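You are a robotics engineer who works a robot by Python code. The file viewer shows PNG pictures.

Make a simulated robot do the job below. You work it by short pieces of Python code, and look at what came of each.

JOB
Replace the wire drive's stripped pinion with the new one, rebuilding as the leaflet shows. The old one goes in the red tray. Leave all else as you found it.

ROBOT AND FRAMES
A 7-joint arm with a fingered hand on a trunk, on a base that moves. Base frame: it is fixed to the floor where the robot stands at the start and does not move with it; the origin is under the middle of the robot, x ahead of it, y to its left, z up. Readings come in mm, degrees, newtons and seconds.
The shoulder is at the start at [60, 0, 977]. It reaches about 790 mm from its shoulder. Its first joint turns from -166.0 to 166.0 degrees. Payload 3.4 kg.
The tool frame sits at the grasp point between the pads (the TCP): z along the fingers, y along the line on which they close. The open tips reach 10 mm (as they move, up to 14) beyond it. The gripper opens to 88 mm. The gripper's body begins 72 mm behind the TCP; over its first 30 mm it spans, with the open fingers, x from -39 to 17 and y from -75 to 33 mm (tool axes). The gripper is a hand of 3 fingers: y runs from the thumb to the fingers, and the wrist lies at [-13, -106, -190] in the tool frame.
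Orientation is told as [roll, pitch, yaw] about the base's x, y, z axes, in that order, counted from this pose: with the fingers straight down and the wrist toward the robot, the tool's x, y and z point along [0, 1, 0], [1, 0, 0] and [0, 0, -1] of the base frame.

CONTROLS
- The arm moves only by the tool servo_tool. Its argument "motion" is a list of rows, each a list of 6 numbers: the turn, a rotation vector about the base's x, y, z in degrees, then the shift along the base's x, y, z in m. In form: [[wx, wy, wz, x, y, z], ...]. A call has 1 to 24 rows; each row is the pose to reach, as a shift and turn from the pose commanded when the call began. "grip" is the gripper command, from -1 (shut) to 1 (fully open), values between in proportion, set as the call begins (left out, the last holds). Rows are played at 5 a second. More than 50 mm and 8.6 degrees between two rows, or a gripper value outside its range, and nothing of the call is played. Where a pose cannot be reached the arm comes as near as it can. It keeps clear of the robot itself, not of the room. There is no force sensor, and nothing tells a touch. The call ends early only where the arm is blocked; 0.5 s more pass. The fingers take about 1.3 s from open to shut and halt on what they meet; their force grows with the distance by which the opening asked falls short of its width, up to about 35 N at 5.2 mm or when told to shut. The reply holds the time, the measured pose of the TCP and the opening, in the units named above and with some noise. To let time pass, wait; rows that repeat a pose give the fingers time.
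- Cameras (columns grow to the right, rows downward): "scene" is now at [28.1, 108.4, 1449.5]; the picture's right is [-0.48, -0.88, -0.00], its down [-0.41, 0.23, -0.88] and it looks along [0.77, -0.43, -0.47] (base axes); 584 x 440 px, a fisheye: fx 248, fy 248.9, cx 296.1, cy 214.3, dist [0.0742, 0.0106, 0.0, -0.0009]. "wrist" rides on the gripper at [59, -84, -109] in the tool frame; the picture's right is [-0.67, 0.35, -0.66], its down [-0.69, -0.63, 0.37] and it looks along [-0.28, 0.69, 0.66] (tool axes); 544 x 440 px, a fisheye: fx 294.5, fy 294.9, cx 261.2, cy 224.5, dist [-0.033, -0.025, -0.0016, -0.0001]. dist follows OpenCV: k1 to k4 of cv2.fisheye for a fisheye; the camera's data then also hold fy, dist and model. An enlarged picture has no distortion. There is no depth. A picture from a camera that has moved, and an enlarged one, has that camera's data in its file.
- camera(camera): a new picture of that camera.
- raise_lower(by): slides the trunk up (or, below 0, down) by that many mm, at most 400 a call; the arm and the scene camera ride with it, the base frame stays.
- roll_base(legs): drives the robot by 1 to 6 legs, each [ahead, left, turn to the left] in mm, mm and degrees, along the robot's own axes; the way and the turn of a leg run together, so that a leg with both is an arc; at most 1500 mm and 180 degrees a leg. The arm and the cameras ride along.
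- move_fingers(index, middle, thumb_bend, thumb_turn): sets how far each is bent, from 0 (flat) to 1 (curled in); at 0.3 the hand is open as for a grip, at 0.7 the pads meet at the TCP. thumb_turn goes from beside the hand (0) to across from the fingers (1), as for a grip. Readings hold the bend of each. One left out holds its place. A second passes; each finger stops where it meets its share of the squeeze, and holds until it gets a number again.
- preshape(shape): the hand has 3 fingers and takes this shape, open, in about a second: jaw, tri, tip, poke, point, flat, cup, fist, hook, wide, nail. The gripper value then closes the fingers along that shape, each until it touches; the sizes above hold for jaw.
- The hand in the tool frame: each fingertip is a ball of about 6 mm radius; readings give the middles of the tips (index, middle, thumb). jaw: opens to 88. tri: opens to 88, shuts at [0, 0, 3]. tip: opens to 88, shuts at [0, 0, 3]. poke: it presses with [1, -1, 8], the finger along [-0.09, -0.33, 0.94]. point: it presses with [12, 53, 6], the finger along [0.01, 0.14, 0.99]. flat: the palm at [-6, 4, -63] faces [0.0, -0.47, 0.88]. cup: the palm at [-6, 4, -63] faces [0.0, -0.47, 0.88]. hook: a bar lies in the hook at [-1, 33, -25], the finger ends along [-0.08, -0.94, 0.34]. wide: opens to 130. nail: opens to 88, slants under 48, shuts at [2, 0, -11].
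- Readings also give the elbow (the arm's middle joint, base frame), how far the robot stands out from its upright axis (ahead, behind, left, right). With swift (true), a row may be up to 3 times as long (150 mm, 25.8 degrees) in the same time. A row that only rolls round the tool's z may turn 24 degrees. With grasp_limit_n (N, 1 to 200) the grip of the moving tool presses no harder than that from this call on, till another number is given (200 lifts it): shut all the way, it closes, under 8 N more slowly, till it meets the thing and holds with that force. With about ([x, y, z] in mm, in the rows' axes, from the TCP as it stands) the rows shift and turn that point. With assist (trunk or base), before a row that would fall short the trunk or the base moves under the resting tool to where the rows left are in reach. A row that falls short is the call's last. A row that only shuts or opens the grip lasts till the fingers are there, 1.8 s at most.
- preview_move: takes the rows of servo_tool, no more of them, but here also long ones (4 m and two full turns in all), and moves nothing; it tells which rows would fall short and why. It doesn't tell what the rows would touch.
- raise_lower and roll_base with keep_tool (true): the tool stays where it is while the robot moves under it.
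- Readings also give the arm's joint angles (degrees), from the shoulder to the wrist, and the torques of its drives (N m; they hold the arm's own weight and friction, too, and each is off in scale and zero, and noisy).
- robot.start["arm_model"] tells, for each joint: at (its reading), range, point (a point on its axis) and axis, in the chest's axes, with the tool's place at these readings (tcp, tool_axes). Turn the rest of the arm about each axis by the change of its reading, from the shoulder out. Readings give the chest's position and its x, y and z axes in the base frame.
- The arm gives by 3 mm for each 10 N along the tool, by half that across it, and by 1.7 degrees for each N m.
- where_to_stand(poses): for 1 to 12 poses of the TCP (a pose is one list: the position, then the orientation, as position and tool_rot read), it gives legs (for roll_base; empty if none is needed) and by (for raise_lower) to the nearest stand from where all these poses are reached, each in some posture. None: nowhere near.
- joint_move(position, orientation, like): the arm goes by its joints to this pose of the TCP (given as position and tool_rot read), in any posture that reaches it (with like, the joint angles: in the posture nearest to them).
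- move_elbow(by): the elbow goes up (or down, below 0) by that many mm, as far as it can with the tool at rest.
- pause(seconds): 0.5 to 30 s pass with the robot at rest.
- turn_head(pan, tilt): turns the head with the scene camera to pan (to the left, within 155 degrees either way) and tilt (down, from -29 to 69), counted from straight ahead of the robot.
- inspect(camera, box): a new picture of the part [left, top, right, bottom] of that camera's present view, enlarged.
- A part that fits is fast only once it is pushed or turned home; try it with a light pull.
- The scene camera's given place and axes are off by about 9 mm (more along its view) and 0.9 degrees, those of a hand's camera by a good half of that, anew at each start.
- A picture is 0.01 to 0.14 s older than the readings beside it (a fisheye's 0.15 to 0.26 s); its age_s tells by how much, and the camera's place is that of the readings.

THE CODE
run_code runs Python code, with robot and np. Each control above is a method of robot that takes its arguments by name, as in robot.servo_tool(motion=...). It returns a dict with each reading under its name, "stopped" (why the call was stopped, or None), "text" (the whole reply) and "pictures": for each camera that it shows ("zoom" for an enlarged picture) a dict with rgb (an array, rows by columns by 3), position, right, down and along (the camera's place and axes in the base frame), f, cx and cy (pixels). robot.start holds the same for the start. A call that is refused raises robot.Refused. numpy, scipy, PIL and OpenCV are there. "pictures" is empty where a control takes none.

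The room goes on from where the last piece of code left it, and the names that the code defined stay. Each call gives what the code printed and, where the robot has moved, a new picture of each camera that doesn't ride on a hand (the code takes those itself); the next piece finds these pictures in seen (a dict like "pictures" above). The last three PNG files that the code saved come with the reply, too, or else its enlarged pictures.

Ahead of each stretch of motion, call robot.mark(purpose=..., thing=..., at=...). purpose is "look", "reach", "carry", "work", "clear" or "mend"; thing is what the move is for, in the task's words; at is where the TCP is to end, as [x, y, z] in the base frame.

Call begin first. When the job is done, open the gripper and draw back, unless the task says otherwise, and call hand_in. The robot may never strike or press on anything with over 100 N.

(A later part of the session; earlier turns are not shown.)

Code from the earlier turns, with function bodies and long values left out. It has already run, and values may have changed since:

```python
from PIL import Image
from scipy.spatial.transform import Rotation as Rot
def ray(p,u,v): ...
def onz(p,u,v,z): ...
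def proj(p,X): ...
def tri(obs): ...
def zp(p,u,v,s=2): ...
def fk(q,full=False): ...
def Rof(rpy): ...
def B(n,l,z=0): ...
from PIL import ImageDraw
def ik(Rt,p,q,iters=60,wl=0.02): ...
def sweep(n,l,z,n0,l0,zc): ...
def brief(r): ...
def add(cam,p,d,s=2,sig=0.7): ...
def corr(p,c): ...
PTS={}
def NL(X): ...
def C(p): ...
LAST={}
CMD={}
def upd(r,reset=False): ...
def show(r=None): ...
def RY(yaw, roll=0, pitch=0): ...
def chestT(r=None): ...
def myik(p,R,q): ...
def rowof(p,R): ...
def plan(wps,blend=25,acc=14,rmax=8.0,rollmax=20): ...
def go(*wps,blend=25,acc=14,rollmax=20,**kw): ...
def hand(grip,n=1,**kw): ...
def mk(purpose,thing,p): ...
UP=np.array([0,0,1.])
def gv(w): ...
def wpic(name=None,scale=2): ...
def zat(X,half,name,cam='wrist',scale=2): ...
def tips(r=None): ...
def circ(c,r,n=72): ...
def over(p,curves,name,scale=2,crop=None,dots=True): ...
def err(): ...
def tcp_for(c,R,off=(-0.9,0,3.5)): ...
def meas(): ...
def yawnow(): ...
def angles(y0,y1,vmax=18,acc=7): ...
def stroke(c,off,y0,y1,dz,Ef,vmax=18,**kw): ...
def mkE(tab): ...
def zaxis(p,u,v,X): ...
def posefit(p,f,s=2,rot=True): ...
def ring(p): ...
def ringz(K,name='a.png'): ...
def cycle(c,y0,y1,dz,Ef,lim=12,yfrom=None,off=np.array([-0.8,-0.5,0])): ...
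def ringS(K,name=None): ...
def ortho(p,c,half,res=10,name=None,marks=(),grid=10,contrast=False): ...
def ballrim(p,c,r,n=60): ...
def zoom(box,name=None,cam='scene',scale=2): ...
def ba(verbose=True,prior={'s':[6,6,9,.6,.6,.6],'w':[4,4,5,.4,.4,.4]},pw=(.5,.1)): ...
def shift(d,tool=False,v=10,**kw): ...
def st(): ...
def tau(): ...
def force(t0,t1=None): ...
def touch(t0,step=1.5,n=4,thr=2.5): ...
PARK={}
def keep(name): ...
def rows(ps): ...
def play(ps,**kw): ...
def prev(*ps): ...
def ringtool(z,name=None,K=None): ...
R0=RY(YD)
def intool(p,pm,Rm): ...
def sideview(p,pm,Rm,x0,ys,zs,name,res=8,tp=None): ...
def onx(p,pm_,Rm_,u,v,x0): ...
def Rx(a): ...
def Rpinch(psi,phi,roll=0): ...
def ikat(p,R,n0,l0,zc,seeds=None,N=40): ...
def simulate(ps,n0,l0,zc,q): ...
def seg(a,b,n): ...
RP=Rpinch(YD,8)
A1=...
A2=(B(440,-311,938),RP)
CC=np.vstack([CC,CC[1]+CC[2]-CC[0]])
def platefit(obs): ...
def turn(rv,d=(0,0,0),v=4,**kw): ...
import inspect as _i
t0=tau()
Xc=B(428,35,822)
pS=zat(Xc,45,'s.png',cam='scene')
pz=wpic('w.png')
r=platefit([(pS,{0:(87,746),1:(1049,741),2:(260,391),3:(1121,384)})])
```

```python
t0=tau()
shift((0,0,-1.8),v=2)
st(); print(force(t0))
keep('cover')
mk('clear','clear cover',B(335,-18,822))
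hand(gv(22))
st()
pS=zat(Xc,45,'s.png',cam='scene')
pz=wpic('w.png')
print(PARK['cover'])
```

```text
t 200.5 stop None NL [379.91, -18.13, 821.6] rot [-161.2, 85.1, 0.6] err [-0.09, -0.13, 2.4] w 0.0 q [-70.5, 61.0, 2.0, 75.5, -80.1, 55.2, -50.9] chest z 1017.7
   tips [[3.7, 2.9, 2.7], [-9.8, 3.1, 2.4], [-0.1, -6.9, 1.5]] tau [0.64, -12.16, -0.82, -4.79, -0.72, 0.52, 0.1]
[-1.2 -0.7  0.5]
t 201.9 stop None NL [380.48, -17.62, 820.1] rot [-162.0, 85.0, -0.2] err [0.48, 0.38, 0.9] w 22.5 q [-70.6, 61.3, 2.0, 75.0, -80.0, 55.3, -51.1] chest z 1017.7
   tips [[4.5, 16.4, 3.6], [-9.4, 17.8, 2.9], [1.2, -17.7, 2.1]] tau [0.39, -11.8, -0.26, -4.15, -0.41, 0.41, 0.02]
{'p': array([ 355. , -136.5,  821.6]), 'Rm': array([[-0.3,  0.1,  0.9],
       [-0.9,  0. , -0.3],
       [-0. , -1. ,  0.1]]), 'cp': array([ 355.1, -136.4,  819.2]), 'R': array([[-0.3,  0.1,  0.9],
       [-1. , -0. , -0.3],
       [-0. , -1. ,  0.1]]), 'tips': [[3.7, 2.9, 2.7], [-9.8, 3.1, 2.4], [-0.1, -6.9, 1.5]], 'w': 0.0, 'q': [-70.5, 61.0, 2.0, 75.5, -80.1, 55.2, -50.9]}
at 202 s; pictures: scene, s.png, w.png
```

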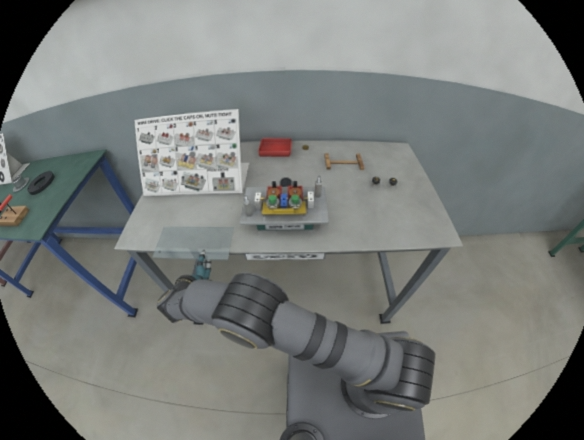

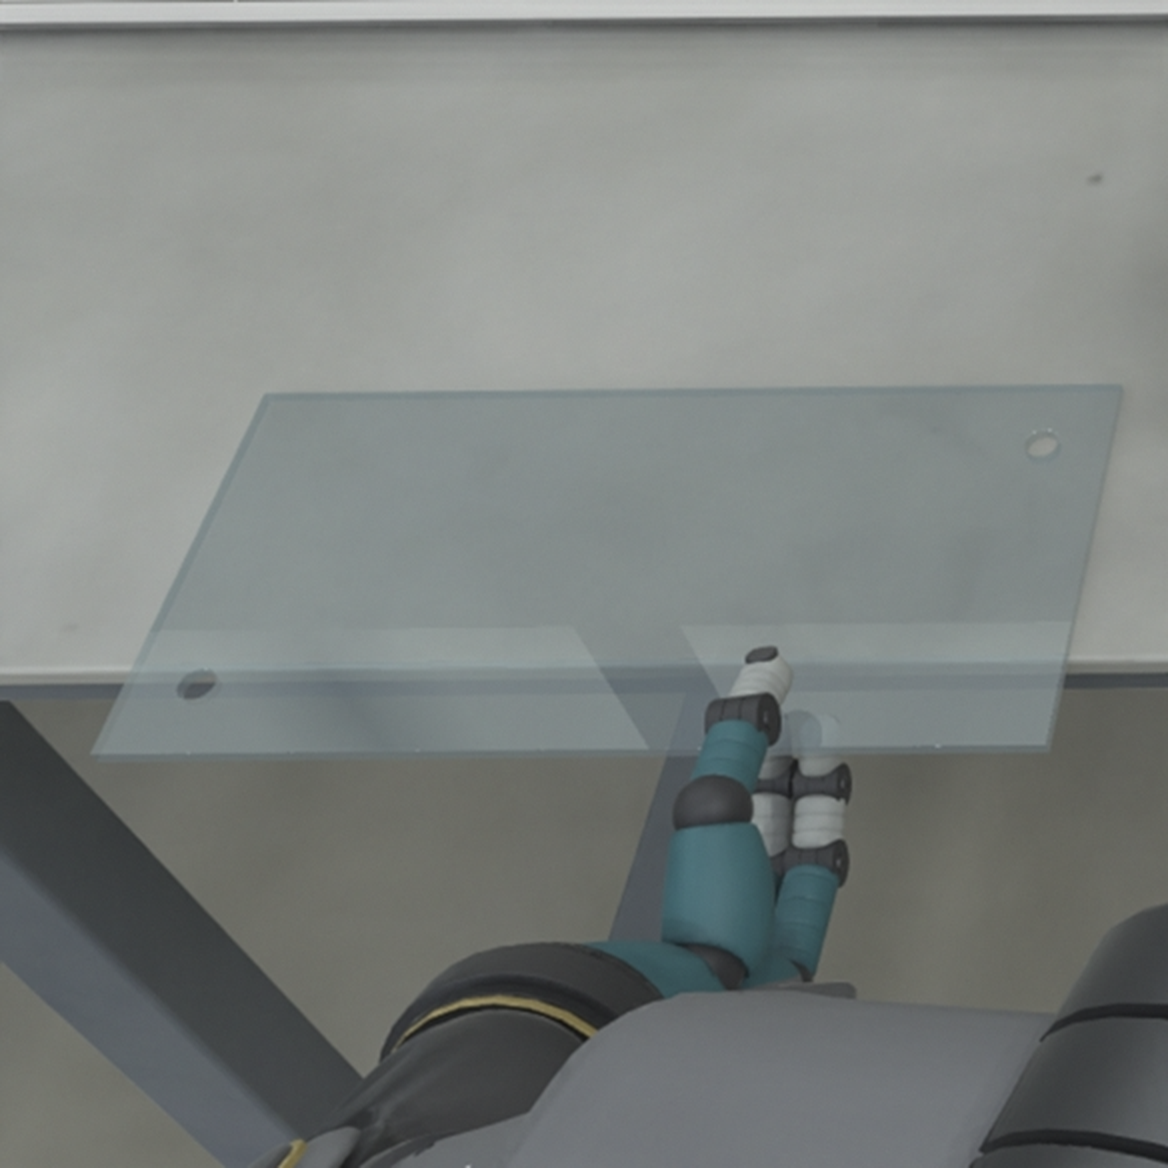

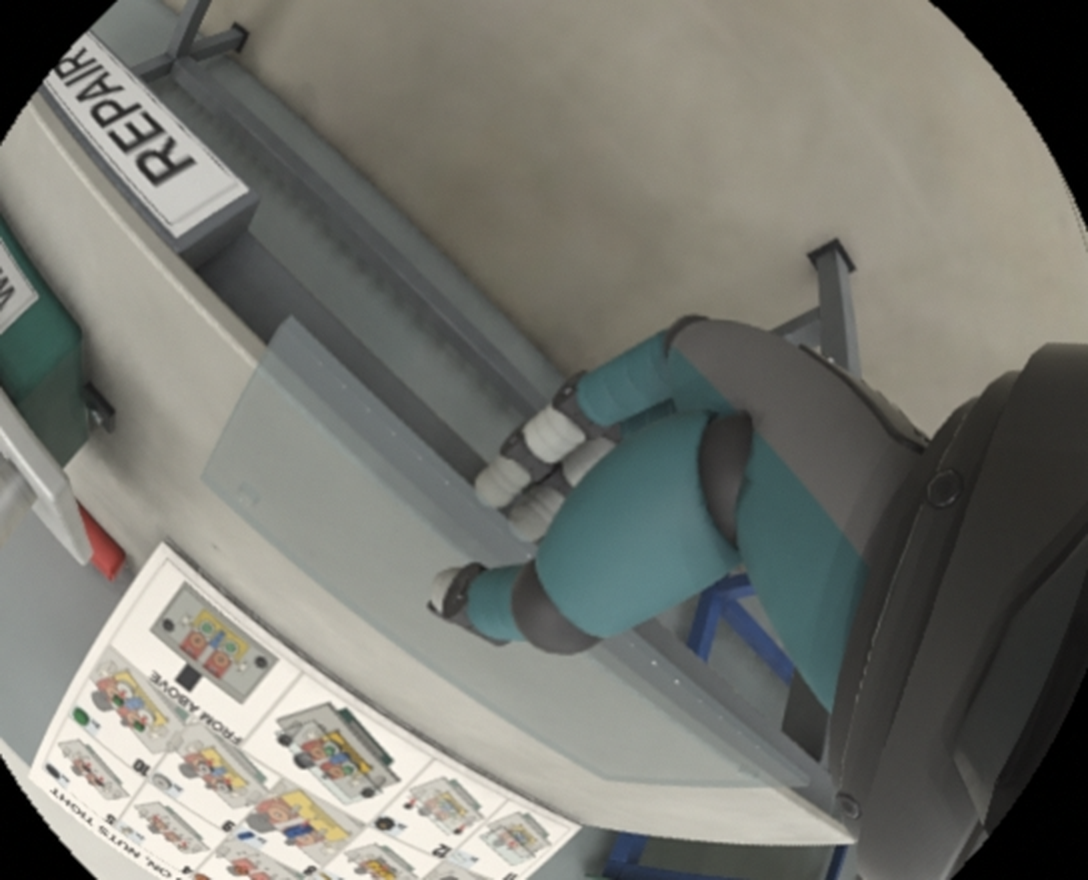

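```python
r=platefit([(pS,{0:(92,752),1:(1048,745),2:(265,394),3:(1121,385)}),(pz,{1:(274,338),3:(203,478)})])
COVPARK=r
print(NL(A1[0]),A1[1]); print(NL(A2[0]))
```

```text
shift [-110.8  294.6 -114.1] rot(n,l,z) [-0.35, 1.31, -0.08] res [-2.5, -0.9, -3.5, -5.6, 1.9, 1.7, 0.3, -0.5, 1.2, -6.5, -1.4, 2.0]
holes (underside) off stud [[-110.8, 294.6, -113.8], [-111.1, 294.5, -114.4]]
[ 390. -280.  995.] [[-0.6  0.7  0.4]
 [ 0.2  0.6 -0.8]
 [-0.8 -0.4 -0.5]]
[ 440. -311.  938.]
at 202 s; pictures: none, as the robot has not moved
```

```python
Rk0=CMD['R']
W=[(B(338,-18,822),Rk0,25),(B(345,-110,930),RP,45),(A1[0],A1[1],45),(B(355,-291,1012),R0,45)]
ps=plan(W,25,14,rollmax=20)
ch=NL(LAST['chest']['position']) if isinstance(LAST.get('chest'),dict) else None
print([k for k in LAST.keys()])
out=simulate(ps,-30.3,-465.8,1017.7,np.array(LAST['joint angles']))
for (p,R),(q,e) in zip(ps,out): print(NL(p),np.round(q),np.round(e,2))
```

```text
['stopped', 'text', 'clock', 'position', 'tool_rot', 'width', 'shape', 'bend', 'fingertips', 'joint angles', 'joint torques', 'elbow', "joints allow a turn about the tool's z of", 'trunk travel left (down, up)', 'robot x, y, heading', 'stands out', 'chest position', 'chest axes', 'head pan, tilt', 'pictures']
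[367.6 -18.  820. ] [-72.  61.   2.  77. -80.  56. -49.] 0.0
[346.9 -19.7 823.4] [-74.  59.   2.  80. -79.  58. -48.] 0.0
[339.2 -33.4 840.1] [-75.  54.   2.  86. -80.  58. -46.] 0.0
[341.3 -60.8 872.2] [-74.  45.   1.  96. -81.  58. -45.] 0.0
[343.4 -89.6 906.1] [-74.  36.  -0. 105. -82.  57. -45.] 0.0
[ 346.2 -113.9  930.8] [-73.  29.  -1. 111. -82.  57. -44.] 0.0
[ 350.1 -129.2  937.3] [-72.  27.  -1. 113. -81.  56. -39.] 0.0
[ 354. -144.  943.] [-71.  24.  -2. 114. -80.  55. -33.] 0.0
[ 357.9 -158.9  948.7] [-70.  21.  -2. 116. -79.  53. -28.] 0.0
[ 361.9 -173.8  954.4] [-69.  18.  -3. 117. -77.  52. -23.] 0.0
[ 365.8 -188.6  960.1] [-68.  15.  -4. 119. -76.  50. -19.] 0.0
[ 369.7 -203.5  965.7] [-66.  12.  -5. 120. -74.  49. -14.] 0.0
[ 373.7 -218.3  971.4] [-65.   9.  -6. 122. -73.  47. -11.] 0.0
[ 377.6 -233.2  977.1] [-63.   5.  -7. 123. -71.  45.  -7.] 0.0
[ 381.5 -248.   982.8] [-62.   2.  -8. 124. -69.  43.  -4.] 0.0
[ 385.5 -262.9  988.5] [-60.  -1. -10. 125. -66.  41.  -1.] 0.0
[ 388.9 -276.7  993.8] [-58.  -4. -11. 126. -64.  39.   1.] 0.0
[ 387.4 -280.8  996.3] [-58.  -5. -12. 125. -61.  39.   5.] 0.0
[ 384.4 -281.8  997.7] [-58.  -5. -12. 125. -58.  40.  10.] 0.0
[ 381.3 -282.7  999.2] [-57.  -6. -12. 124. -56.  41.  15.] 0.0
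[ 378.3 -283.7 1000.7] [-57.  -6. -12. 123. -53.  42.  19.] 0.0
[ 375.2 -284.7 1002.2] [-56.  -7. -12. 123. -51.  43.  24.] 0.0
[ 372.1 -285.6 1003.7] [-56.  -8. -12. 123. -49.  43.  29.] 0.0
[ 369.1 -286.6 1005.2] [-55.  -9. -13. 123. -46.  44.  34.] 0.0
[ 366.  -287.5 1006.6] [-55. -10. -13. 123. -44.  44.  39.] 0.0
[ 363.  -288.5 1008.1] [-54. -11. -13. 123. -42.  44.  44.] 0.0
[ 359.9 -289.4 1009.6] [-53. -13. -13. 124. -40.  45.  50.] 0.0
[ 357.4 -290.3 1010.9] [-52. -14. -13. 124. -38.  44.  54.] 0.0
[ 355.7 -290.8 1011.7] [-52. -15. -13. 125. -37.  44.  57.] 0.0
[ 355. -291. 1012.] [-52. -15. -13. 125. -37.  44.  58.] 0.0
at 202 s; pictures: none, as the robot has not moved
```

```python
mk('clear','clear cover',B(338,-18,822))
W=[(B(338,-18,822),Rk0,25),(B(345,-110,930),RP,45),(A1[0],A1[1],45),(B(360,-288,1005),R0,45)]
ps=plan(W,25,14,rollmax=20)
play(ps[:5])
mk('reach','right green cap',B(520,-291,1005))
play(ps[5:],grip=gv(42))
st()
r=robot.roll_base(legs=[[162,0,0]]); upd(r,True); st()
print(NL(np.array(LAST['chest position'])),LAST['robot x, y, heading'])
pw=wpic('w.png')
pz=zat(B(525,-258,915),30,'z.png')
pS=zat(B(525,-258,915),28,'s.png',cam='scene')
```

```text
t 209.6 stop None NL [359.03, -287.51, 1005.0] rot [0.0, 0.1, -17.7] err [-0.97, 0.49, 0.0] w 40.9 q [-48.3, -12.3, -10.5, 123.8, -35.4, 42.6, 57.6] chest z 1016.8
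   tips [[5.0, 27.6, 3.5], [-9.8, 26.2, 2.9], [0.0, -27.2, 1.8]] tau [0.73, -2.91, 0.14, -5.43, -0.16, -0.27, 0.11]
t 211.1 stop None NL [522.2, -288.52, 1005.2] rot [0.0, 0.1, -17.6] err [0.0, 0.0, 0.0] w 40.9 q [-48.3, -12.4, -10.5, 123.8, -35.4, 42.7, 57.5] chest z 1017.3
   tips [[5.0, 27.6, 3.5], [-9.8, 26.2, 2.9], [0.0, -27.2, 1.8]] tau [0.64, -3.53, 0.39, -4.92, -0.31, -0.31, 0.12]
[ 131.5 -468.2 1017.3] [-19.6, -487.8, -18.8]
at 211 s; pictures: scene, w.png, z.png, s.png
```

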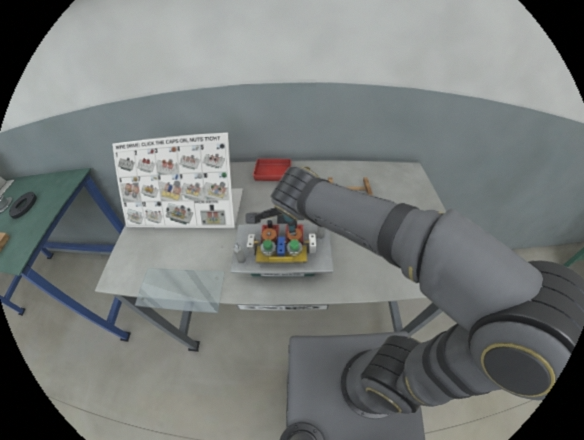

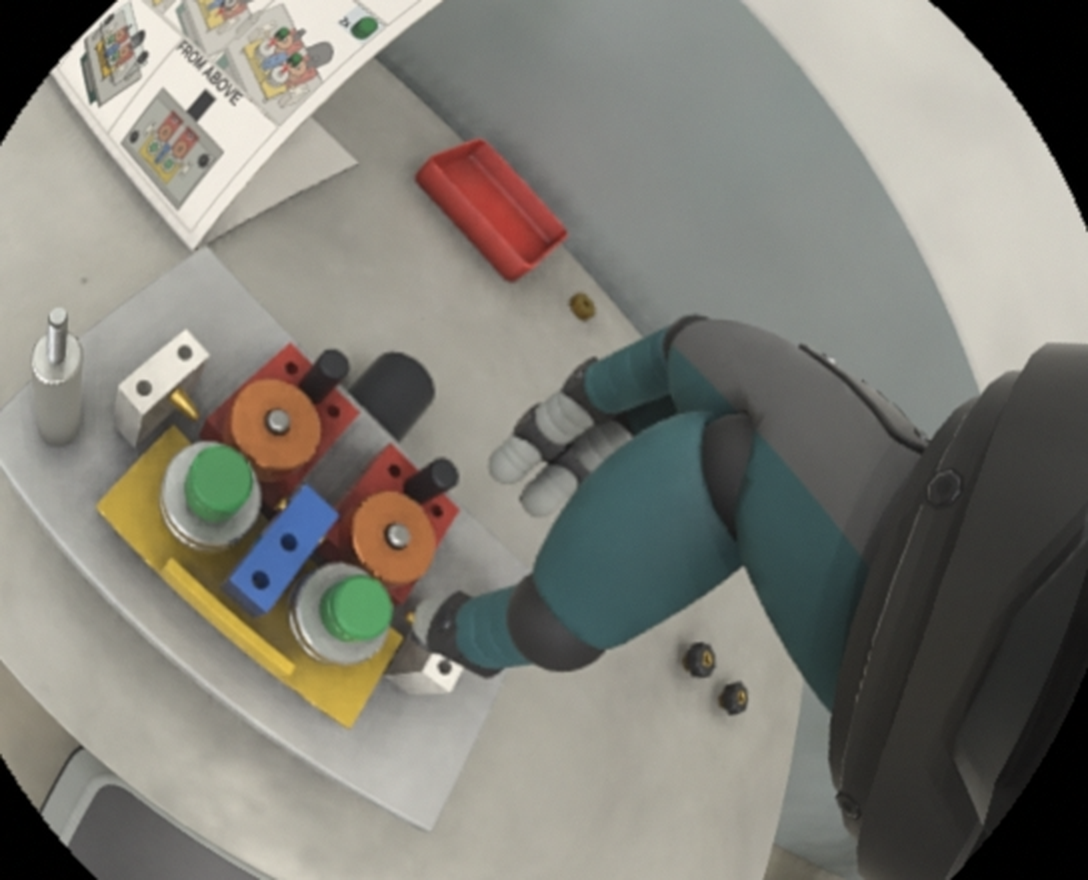

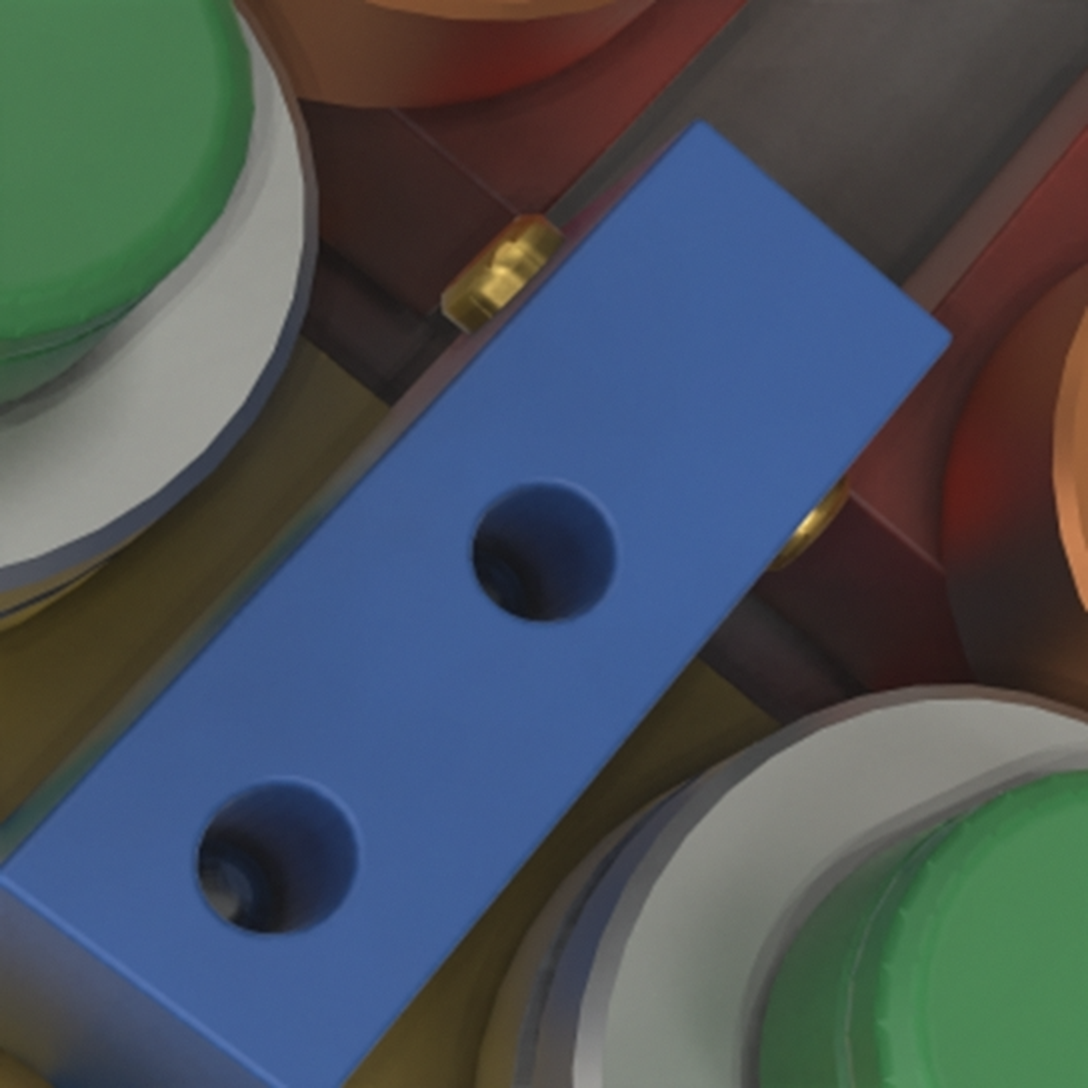

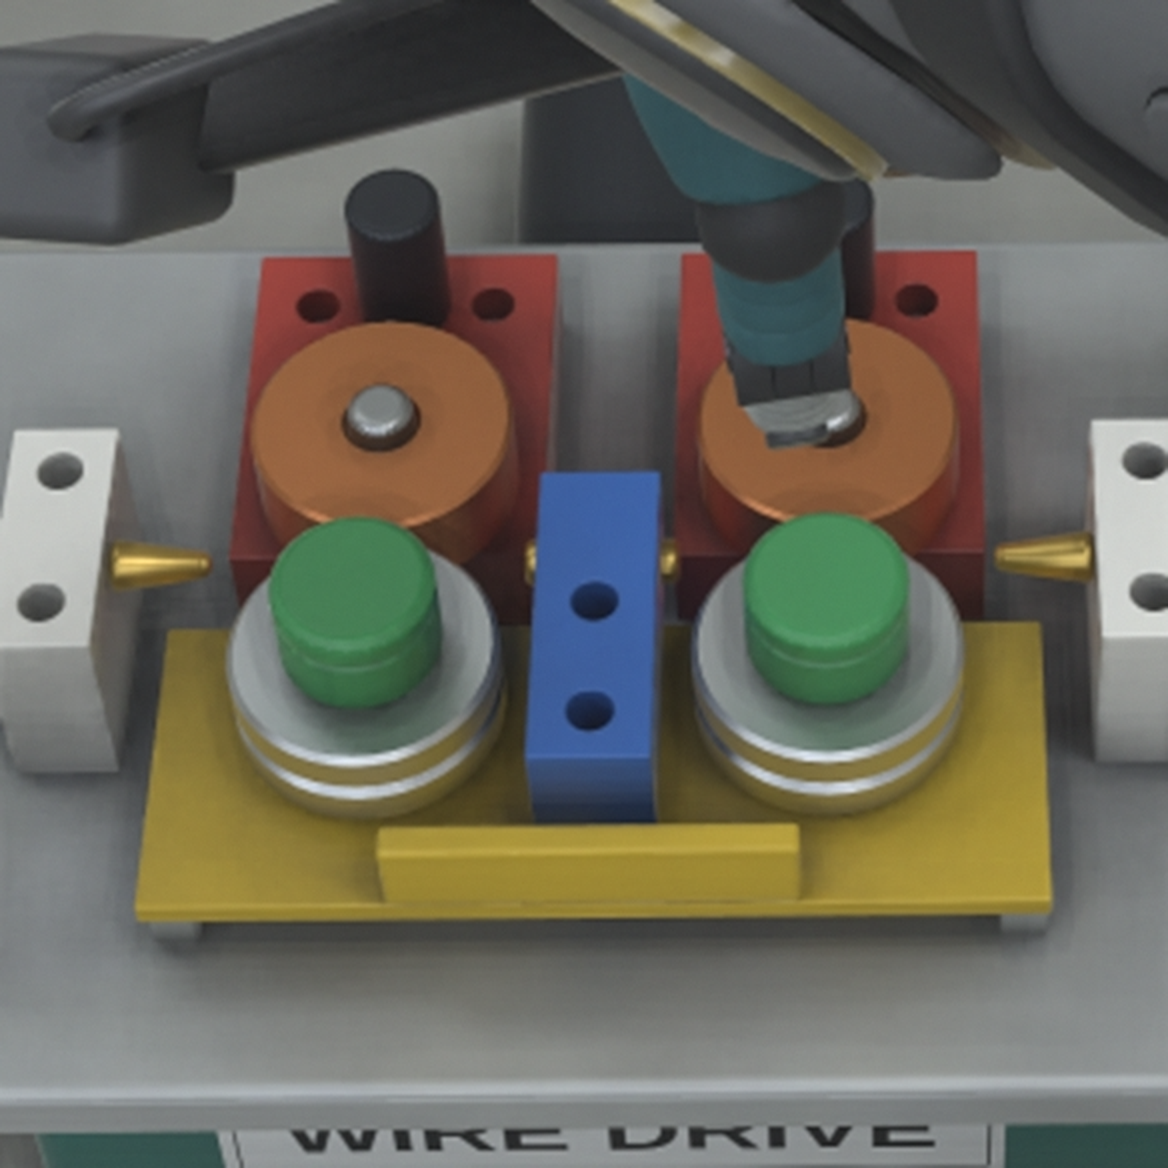

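```python
for k,v in PTS.items(): print(k,NL(v))
pz=zat(B(525,-258,915),75,'z.png')
```

```text
b1 [ 504.8 -258.1  917. ]
b2 [ 523.9 -257.9  917. ]
bBL [ 547.1 -249.2  917. ]
bBR [ 547.2 -266.5  916.8]
cBL [ 599.4 -128.7  938.7]
cFL [ 475.9 -130.6  938.7]
cFR [ 478.8 -386.3  938.6]
capL [ 518.7 -224.   928.6]
capR [ 519.4 -291.9  928.8]
k1 [ 498.  -149.9  961.1]
k2 [ 580.9 -365.5  960.9]
lipL [ 486.2 -228.4  909.9]
lipR [ 486.6 -288.7  910.3]
pFL [ 465.4 -124.8  877.4]
pFR [ 468.3 -392.7  877.5]
pL [ 559.6 -223.4  916.2]
pR [ 560.4 -291.6  916.4]
pin [ 949.8 -334.6  829.9]
r1 [ 793.7 -417.   832. ]
r2 [ 791.9 -432.3  833.6]
r3 [ 795.8 -558.1  831.5]
r4 [ 795.9 -573.9  832. ]
r5 [ 892.4 -417.   832. ]
r6 [ 892.5 -571.9  833.1]
rLL [ 595.5 -208.9  896.7]
rRL [ 596.1 -277.1  897. ]
wL1 [ 526.5 -175.6  913. ]
wL2 [ 550.6 -175.3  912.8]
wR1 [ 528.3 -340.   913. ]
wR2 [ 552.4 -339.7  912.9]
wRf [ 520.8 -347.8  912.8]
yFL [ 484.  -192.5  896.8]
yFR [ 485.8 -324.4  896.5]
rRR [ 596.5 -305.2  897. ]
rBR [ 606.9 -315.   896.2]
tI3 [ 578.7 -397.8  995.4]
tM3 [ 564.7 -392.9  995.8]
cBR [ 603.2 -385.1  939.3]
sp [ 769.5 -235.2  818.5]
tI6 [ 606.9 -345.6  959.5]
tM6 [ 612.8 -357.8  959.8]
k2up [ 580.8 -365.4  964.6]
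s1 [ 498.1 -150.   958.8]
s2 [ 580.9 -365.5  958.8]
at 211 s; pictures: z.png
```

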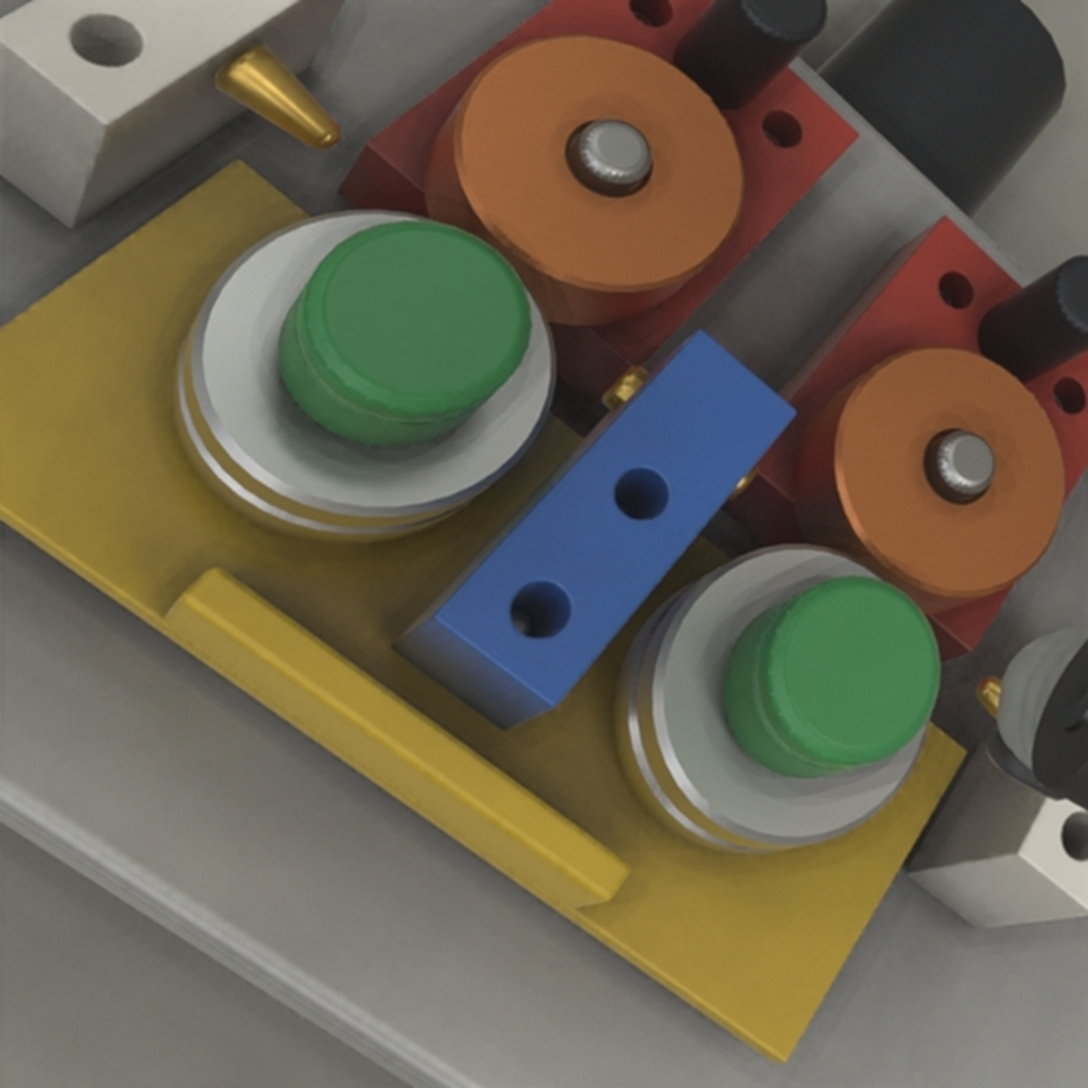

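```python
fw={'b1':(540.5,608.5),'b2':(641,493),'bBL':(700,331),'bBR':(796,412),'pL':(616,152),'pR':(966,461),'wL1':(106,40),'yFR':(783,1057),'rRL':(955,290)}
x=posefit(pz,fw)
pz0=pz; pS0=pS
fs={'b1':(590,710),'b2':(595,601),'bBL':(541,474),'bBR':(660,472),'pL':(381,410),'wL1':(41,602),'wL2':(60,470),'yFL':(136,905),'yFR':(1052,899),'rLL':(318,305),'rRR':(917,300),'wR2':(1145,461),'wR1':(1152,591),'rBR':(976,252)}
print({k:np.round(proj(C(pS),PTS[k])[0]*2+.5-np.array(v),1).tolist() for k,v in fs.items()})
def moved(p,x,pm):
    q0=C(p); Rr=Rot.from_rotvec(np.radians(x[3:])).as_matrix(); q=dict(q0)
    q['position']=pm+Rr@(q0['position']-pm)+x[:3]
    for k in ('right','down','along'): q[k]=Rr@q0[k]
    return q
def overq(q,curves,name,scale=2,crop=None):
    im=Image.fromarray(q['rgb']); im=im.resize((im.width*scale,im.height*scale),Image.LANCZOS); d=ImageDraw.Draw(im)
    cols=['red','lime','cyan','yellow','magenta','orange','white']
    for i,c in enumerate(curves):
        uv=(proj(q,c)+.5)*scale-.5
        for u,v in uv: d.ellipse([u-1,v-1,u+1,v+1],fill=cols[i%7])
    if crop: im=im.crop(crop)
    im.save(name); return im
qz=moved(pz,x,meas()[0])
def at(k,z): return np.r_[PTS[k][:2],z]
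cur=[circ(at(k,z),r) for k in ('capL','capR') for z,r in ((927.5,12),(915,12),(912,20),(898,20))]
overq(qz,cur,'a.png'); over(pS,cur,'b.png')
```

```text
true-reading [2.02, -0.79, 0.2] [-0.19, 0.06, -0.11] res [-0.2, 0.1, -0.1, -0.0, 0.6, -0.1, -0.9, 0.1, -0.4, -0.4, -0.0, -0.1, 0.8, 0.1, 0.4, 0.6, -0.2, -0.5]
{'b1': [0.3, -11.3], 'b2': [-0.2, -11.3], 'bBL': [3.3, -11.0], 'bBR': [-0.8, -9.1], 'pL': [-0.0, -9.7], 'wL1': [2.6, -11.4], 'wL2': [2.4, -9.1], 'yFL': [2.1, -7.5], 'yFR': [-2.0, -10.4], 'rLL': [2.0, -7.8], 'rRR': [-1.6, -9.1], 'wR2': [-1.8, -10.3], 'wR1': [-0.9, -10.4], 'rBR': [-0.7, -7.8]}
at 211 s; pictures: a.png, b.png
```

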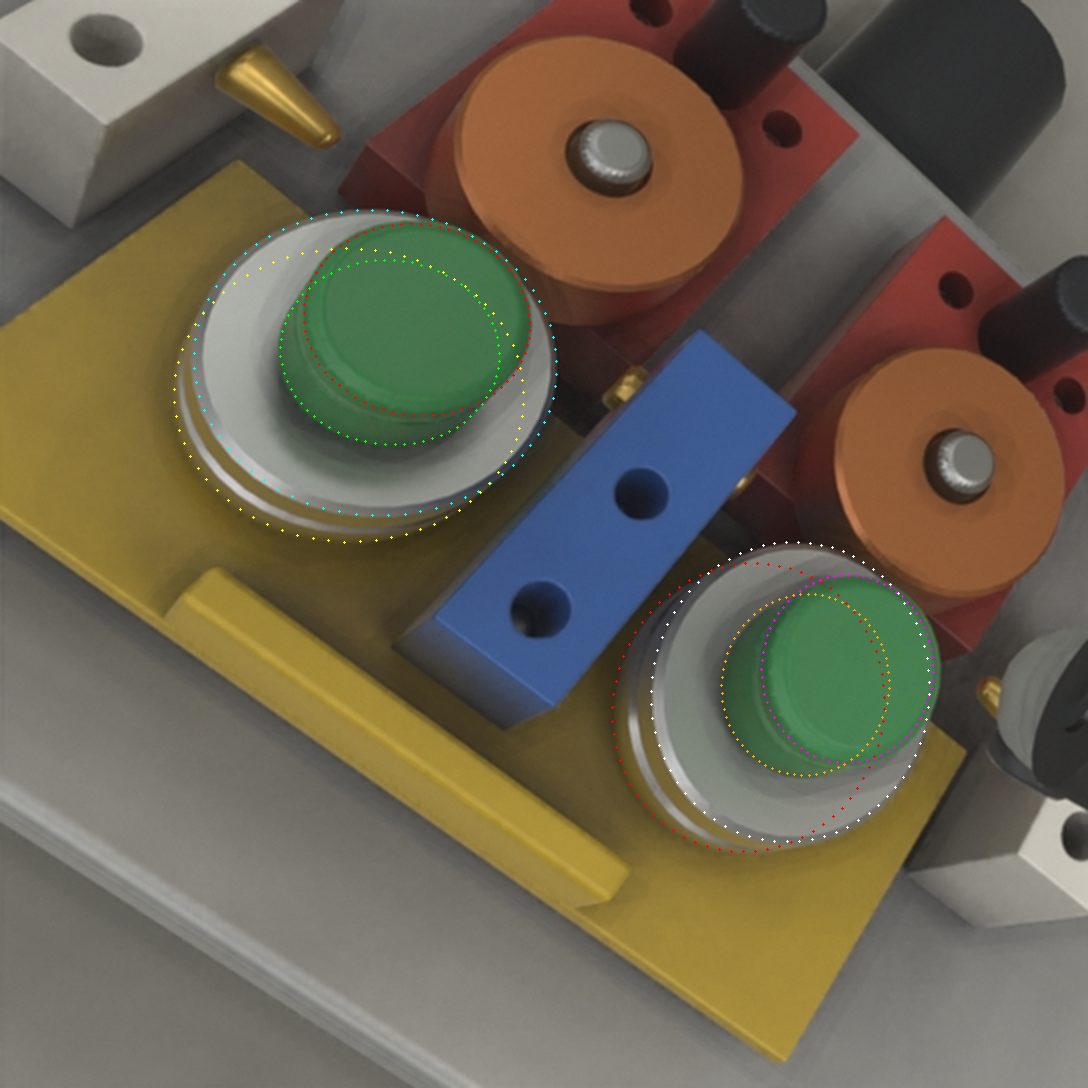

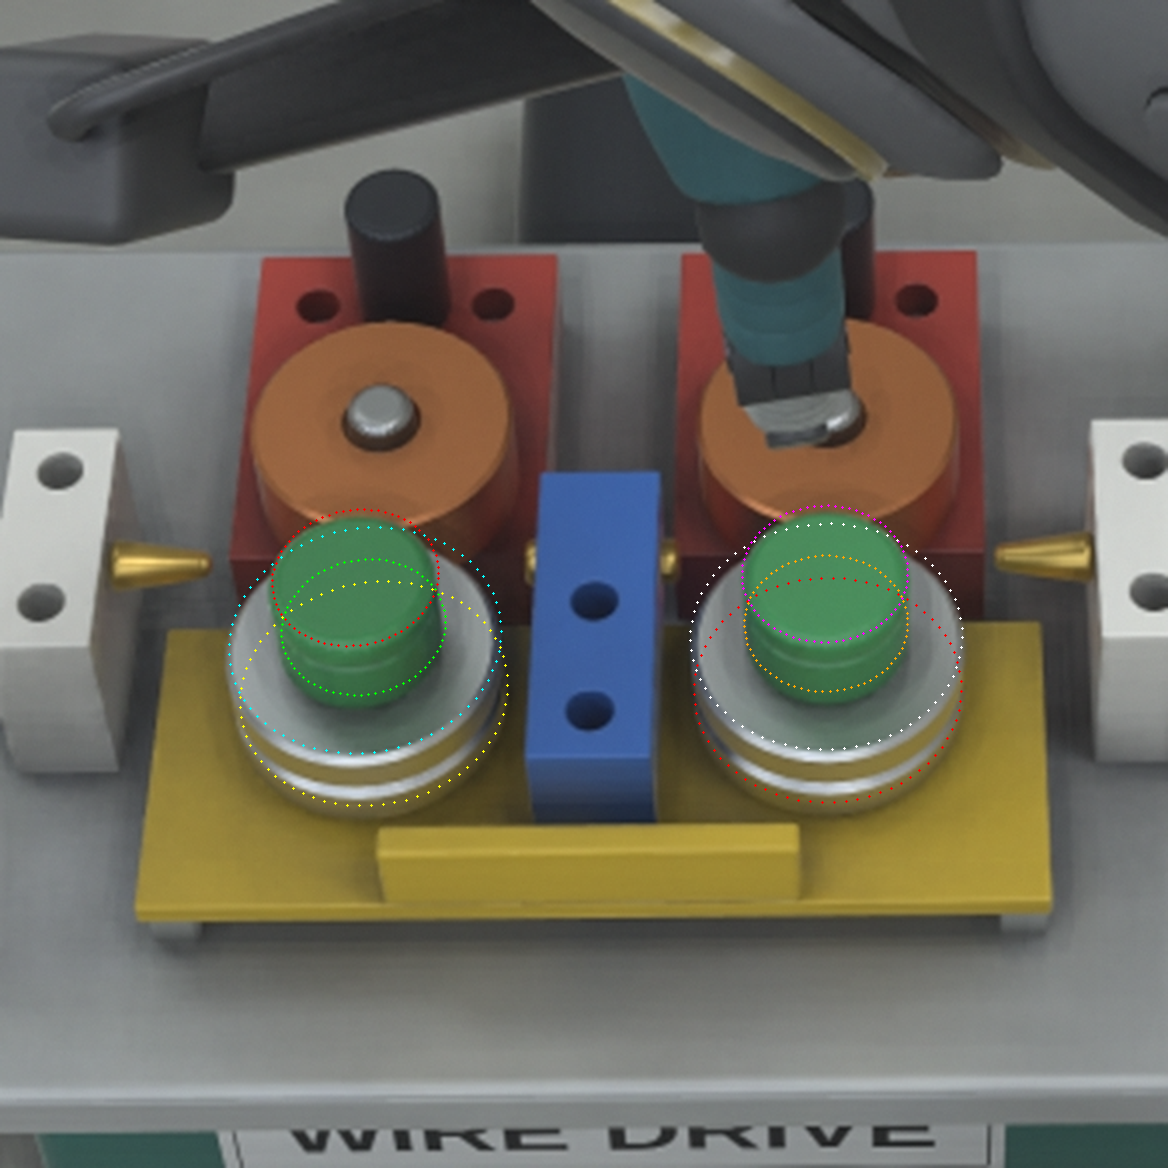

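```python
OFF=x[:3].copy()
offC=np.array([-1.8,-0.8,0])
def tgt(P,z,off,R=None):
    R=R0 if R is None else R
    return np.r_[P[:2],z]-OFF-R@np.array(off)
Gc=tgt(PTS['capR'],924.7,offC)
mk('reach','right green cap',Gc)
go((Gc+UP*25,R0,35),(Gc,R0,14),blend=12,grip=gv(37))
st()
pz=zat(B(525,-275,920),85,'z.png')
pS=zat(B(525,-275,915),28,'s.png',cam='scene')
```

```text
t 213.0 stop None NL [518.5, -289.43, 926.1] rot [0.0, 0.2, -17.6] err [0.37, -0.08, 1.6] w 36.5 q [-44.5, -5.4, -7.5, 133.3, -47.9, 29.3, 73.9] chest z 1017.3
   tips [[4.8, 24.1, 4.0], [-9.5, 25.8, 2.8], [0.2, -25.3, 2.4]] tau [0.7, -3.42, -0.05, -4.75, -0.27, -0.22, 0.08]
at 213 s; pictures: scene, z.png, s.png
```

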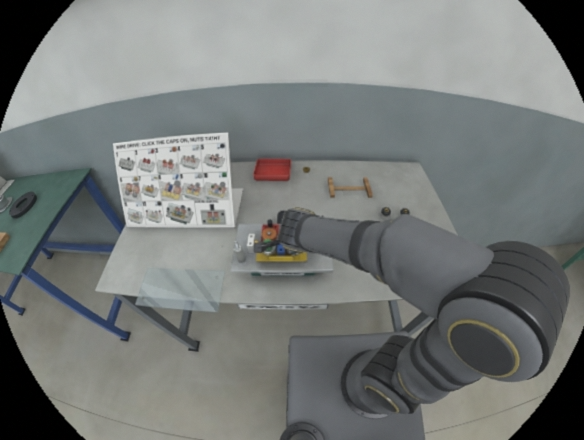

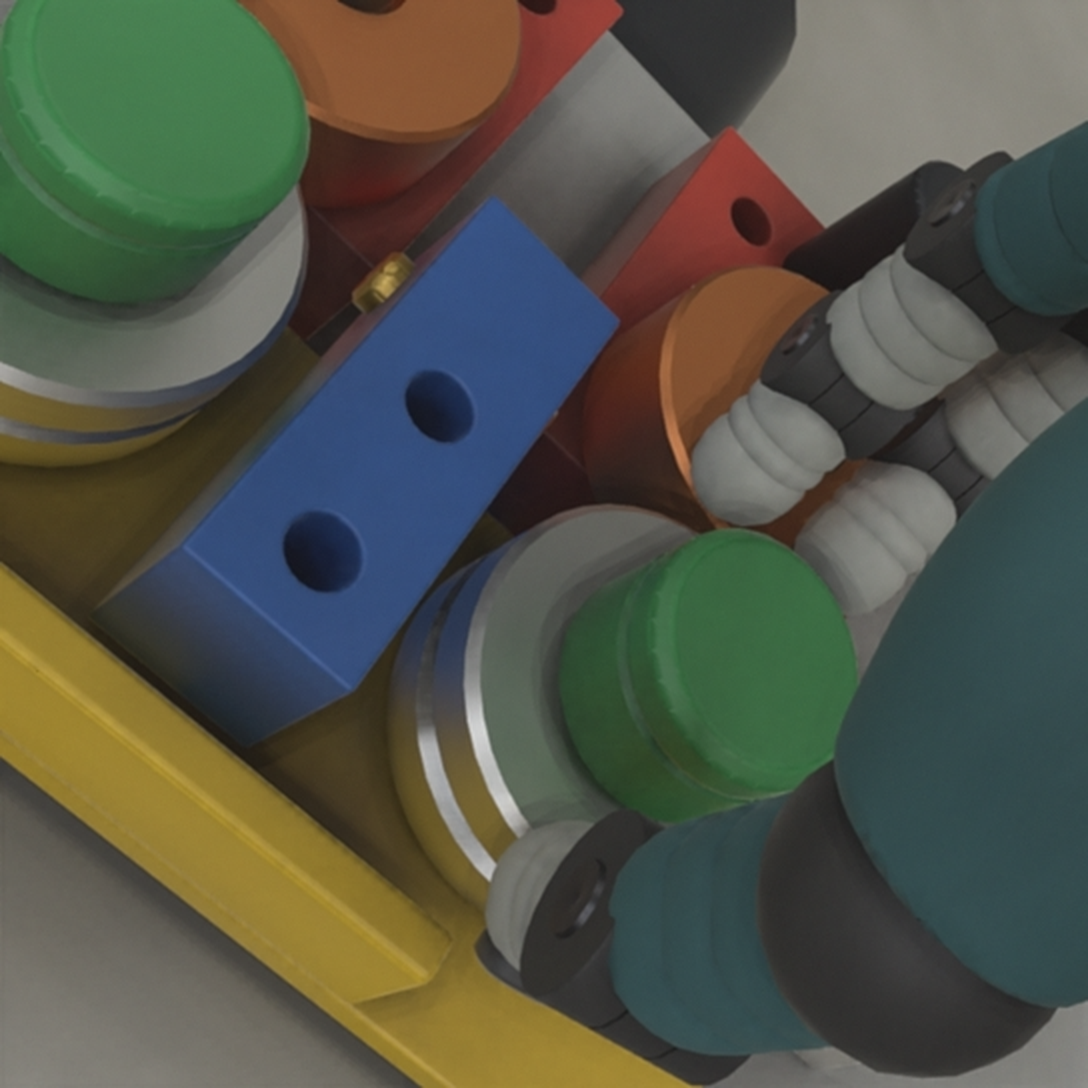

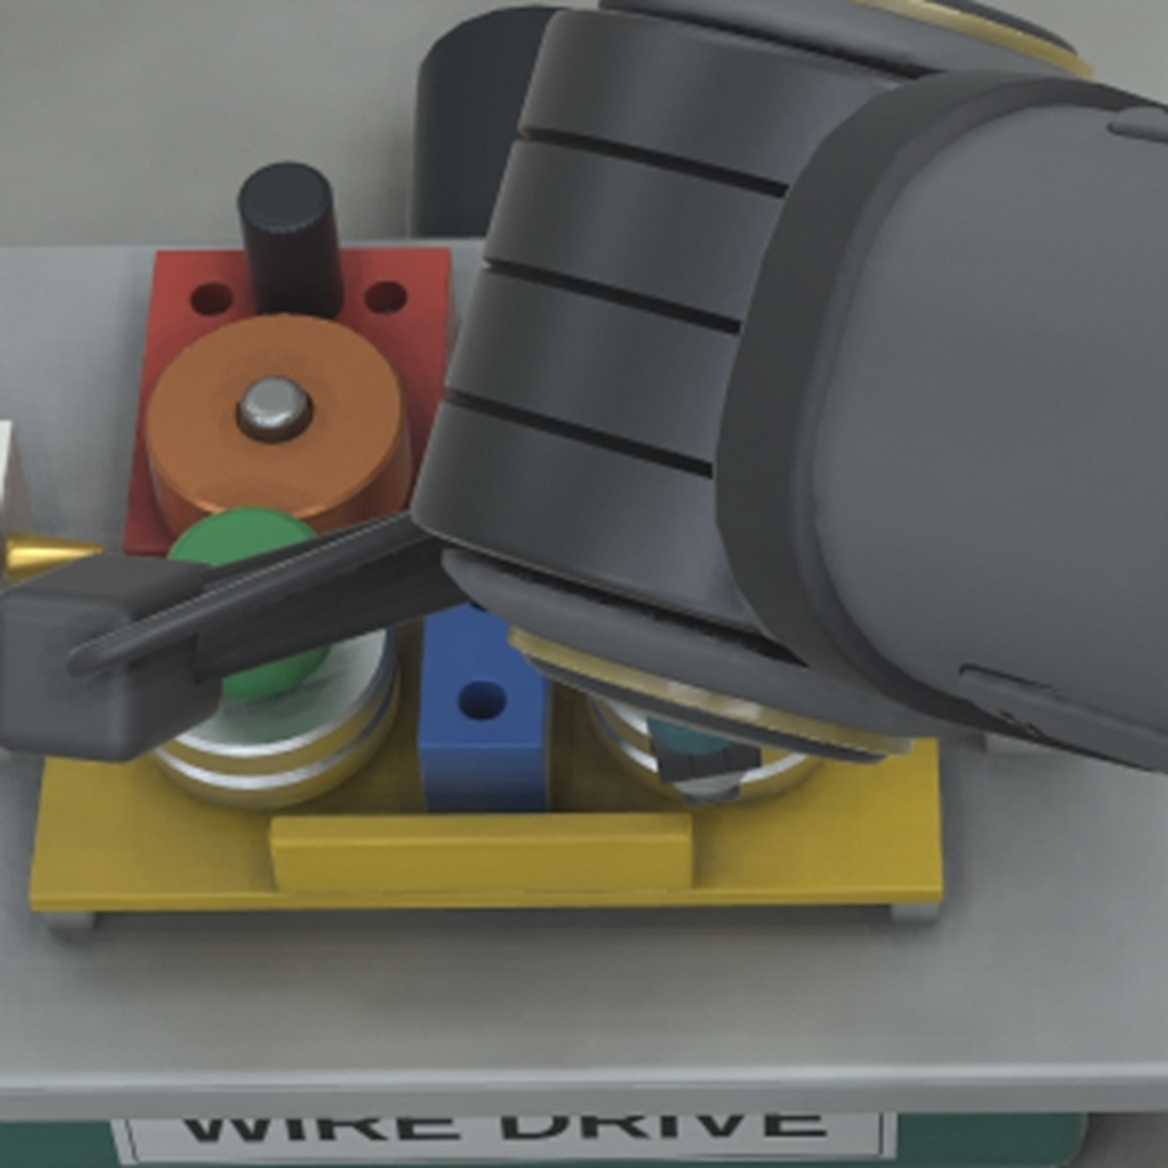

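```python
x=posefit(pz,{'b1':(323,551),'b2':(440,405.5),'bBL':(496,197),'bBR':(620,320),'rRL':(751,221)})
qz=moved(pz,x,meas()[0])
cur=[circ(at(k,z),r) for k in ('capL','capR') for z,r in ((927.5,12),(915,12),(912,20),(898,20))]
overq(qz,cur,'a.png')
pm,Rm=meas(); print('cap in tool',Rm.T@(PTS['capR']-pm-x[:3]))
```

```text
true-reading [-0.89, 0.11, -1.19] [0.07, -0.18, -0.1] res [0.1, 0.0, 0.0, -0.4, 0.2, -0.2, -0.5, 0.8, 0.2, -0.3]
cap in tool [-2.6  1.7 -3.9]
at 213 s; pictures: a.png
```

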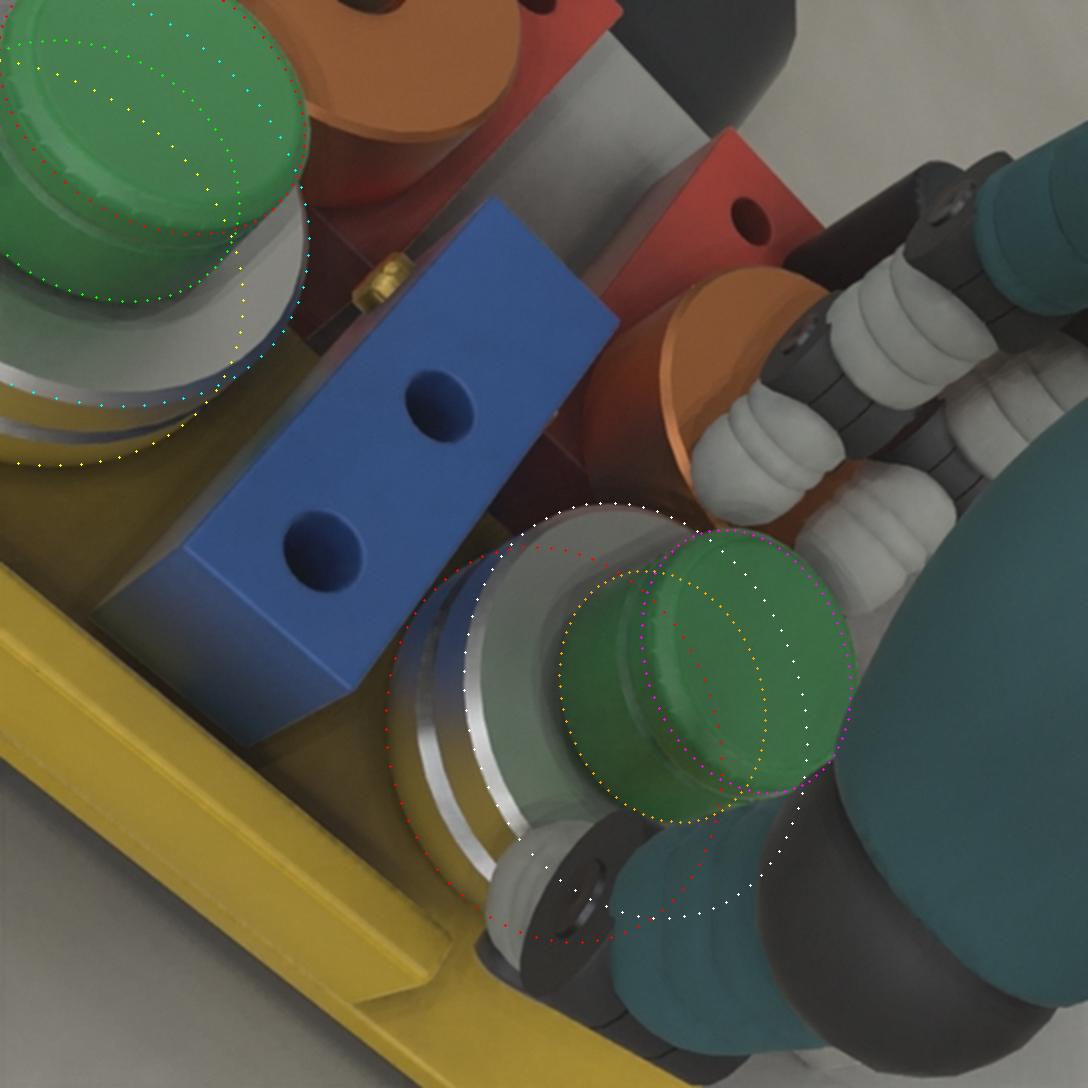

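```python
shift((2.3,-0.7,0),v=3)
hand(gv(12),grasp_limit_n=30)
st()
keep('capR_on'); t0=tau()
mk('work','right green cap',CMD['p']+UP*25)
for i in range(3):
    play([(CMD['p']+UP*2.5,CMD['R'])]); F=force(t0)
    print(NL(LAST['position']),'err',NL(err()),'F',F,LAST['width'])
    if F[2]<-25: break
st()
pz=zat(B(525,-275,920),85,'z.png')
```

```text
t 214.8 stop None NL [519.67, -290.42, 924.7] rot [0.0, 0.2, -17.6] err [-0.77, -0.36, 0.2] w 17.5 q [-44.4, -5.0, -7.6, 133.1, -47.9, 29.0, 73.8] chest z 1017.3
   tips [[5.7, 12.2, 2.0], [-10.9, 12.5, 0.3], [1.3, -14.9, 1.4]] tau [1.61, -4.68, -1.07, -6.3, -0.72, -0.05, 0.09]
[ 519.6 -290.4  925. ] err [-0.9 -0.4 -2. ] F [ 1.3  0.2 -4.4] 16.9
[ 521.  -289.9  929.2] err [ 0.5  0.2 -0.3] F [ 1.7 -0.2 -0.6] 17.0
[ 520.4 -290.5  932.4] err [-0.  -0.4  0.4] F [ 3.2 -0.5  1.5] 17.0
t 216.6 stop None NL [520.43, -290.48, 932.4] rot [0.1, 0.1, -17.6] err [-0.01, -0.43, 0.4] w 17.0 q [-44.5, -6.0, -7.9, 132.4, -45.9, 30.1, 71.3] chest z 1017.4
   tips [[5.7, 12.2, 2.0], [-9.8, 14.2, 2.2], [0.4, -14.0, 2.0]] tau [0.84, -3.99, -0.56, -4.97, -0.3, 0.05, 0.01]
at 217 s; pictures: scene, z.png
```

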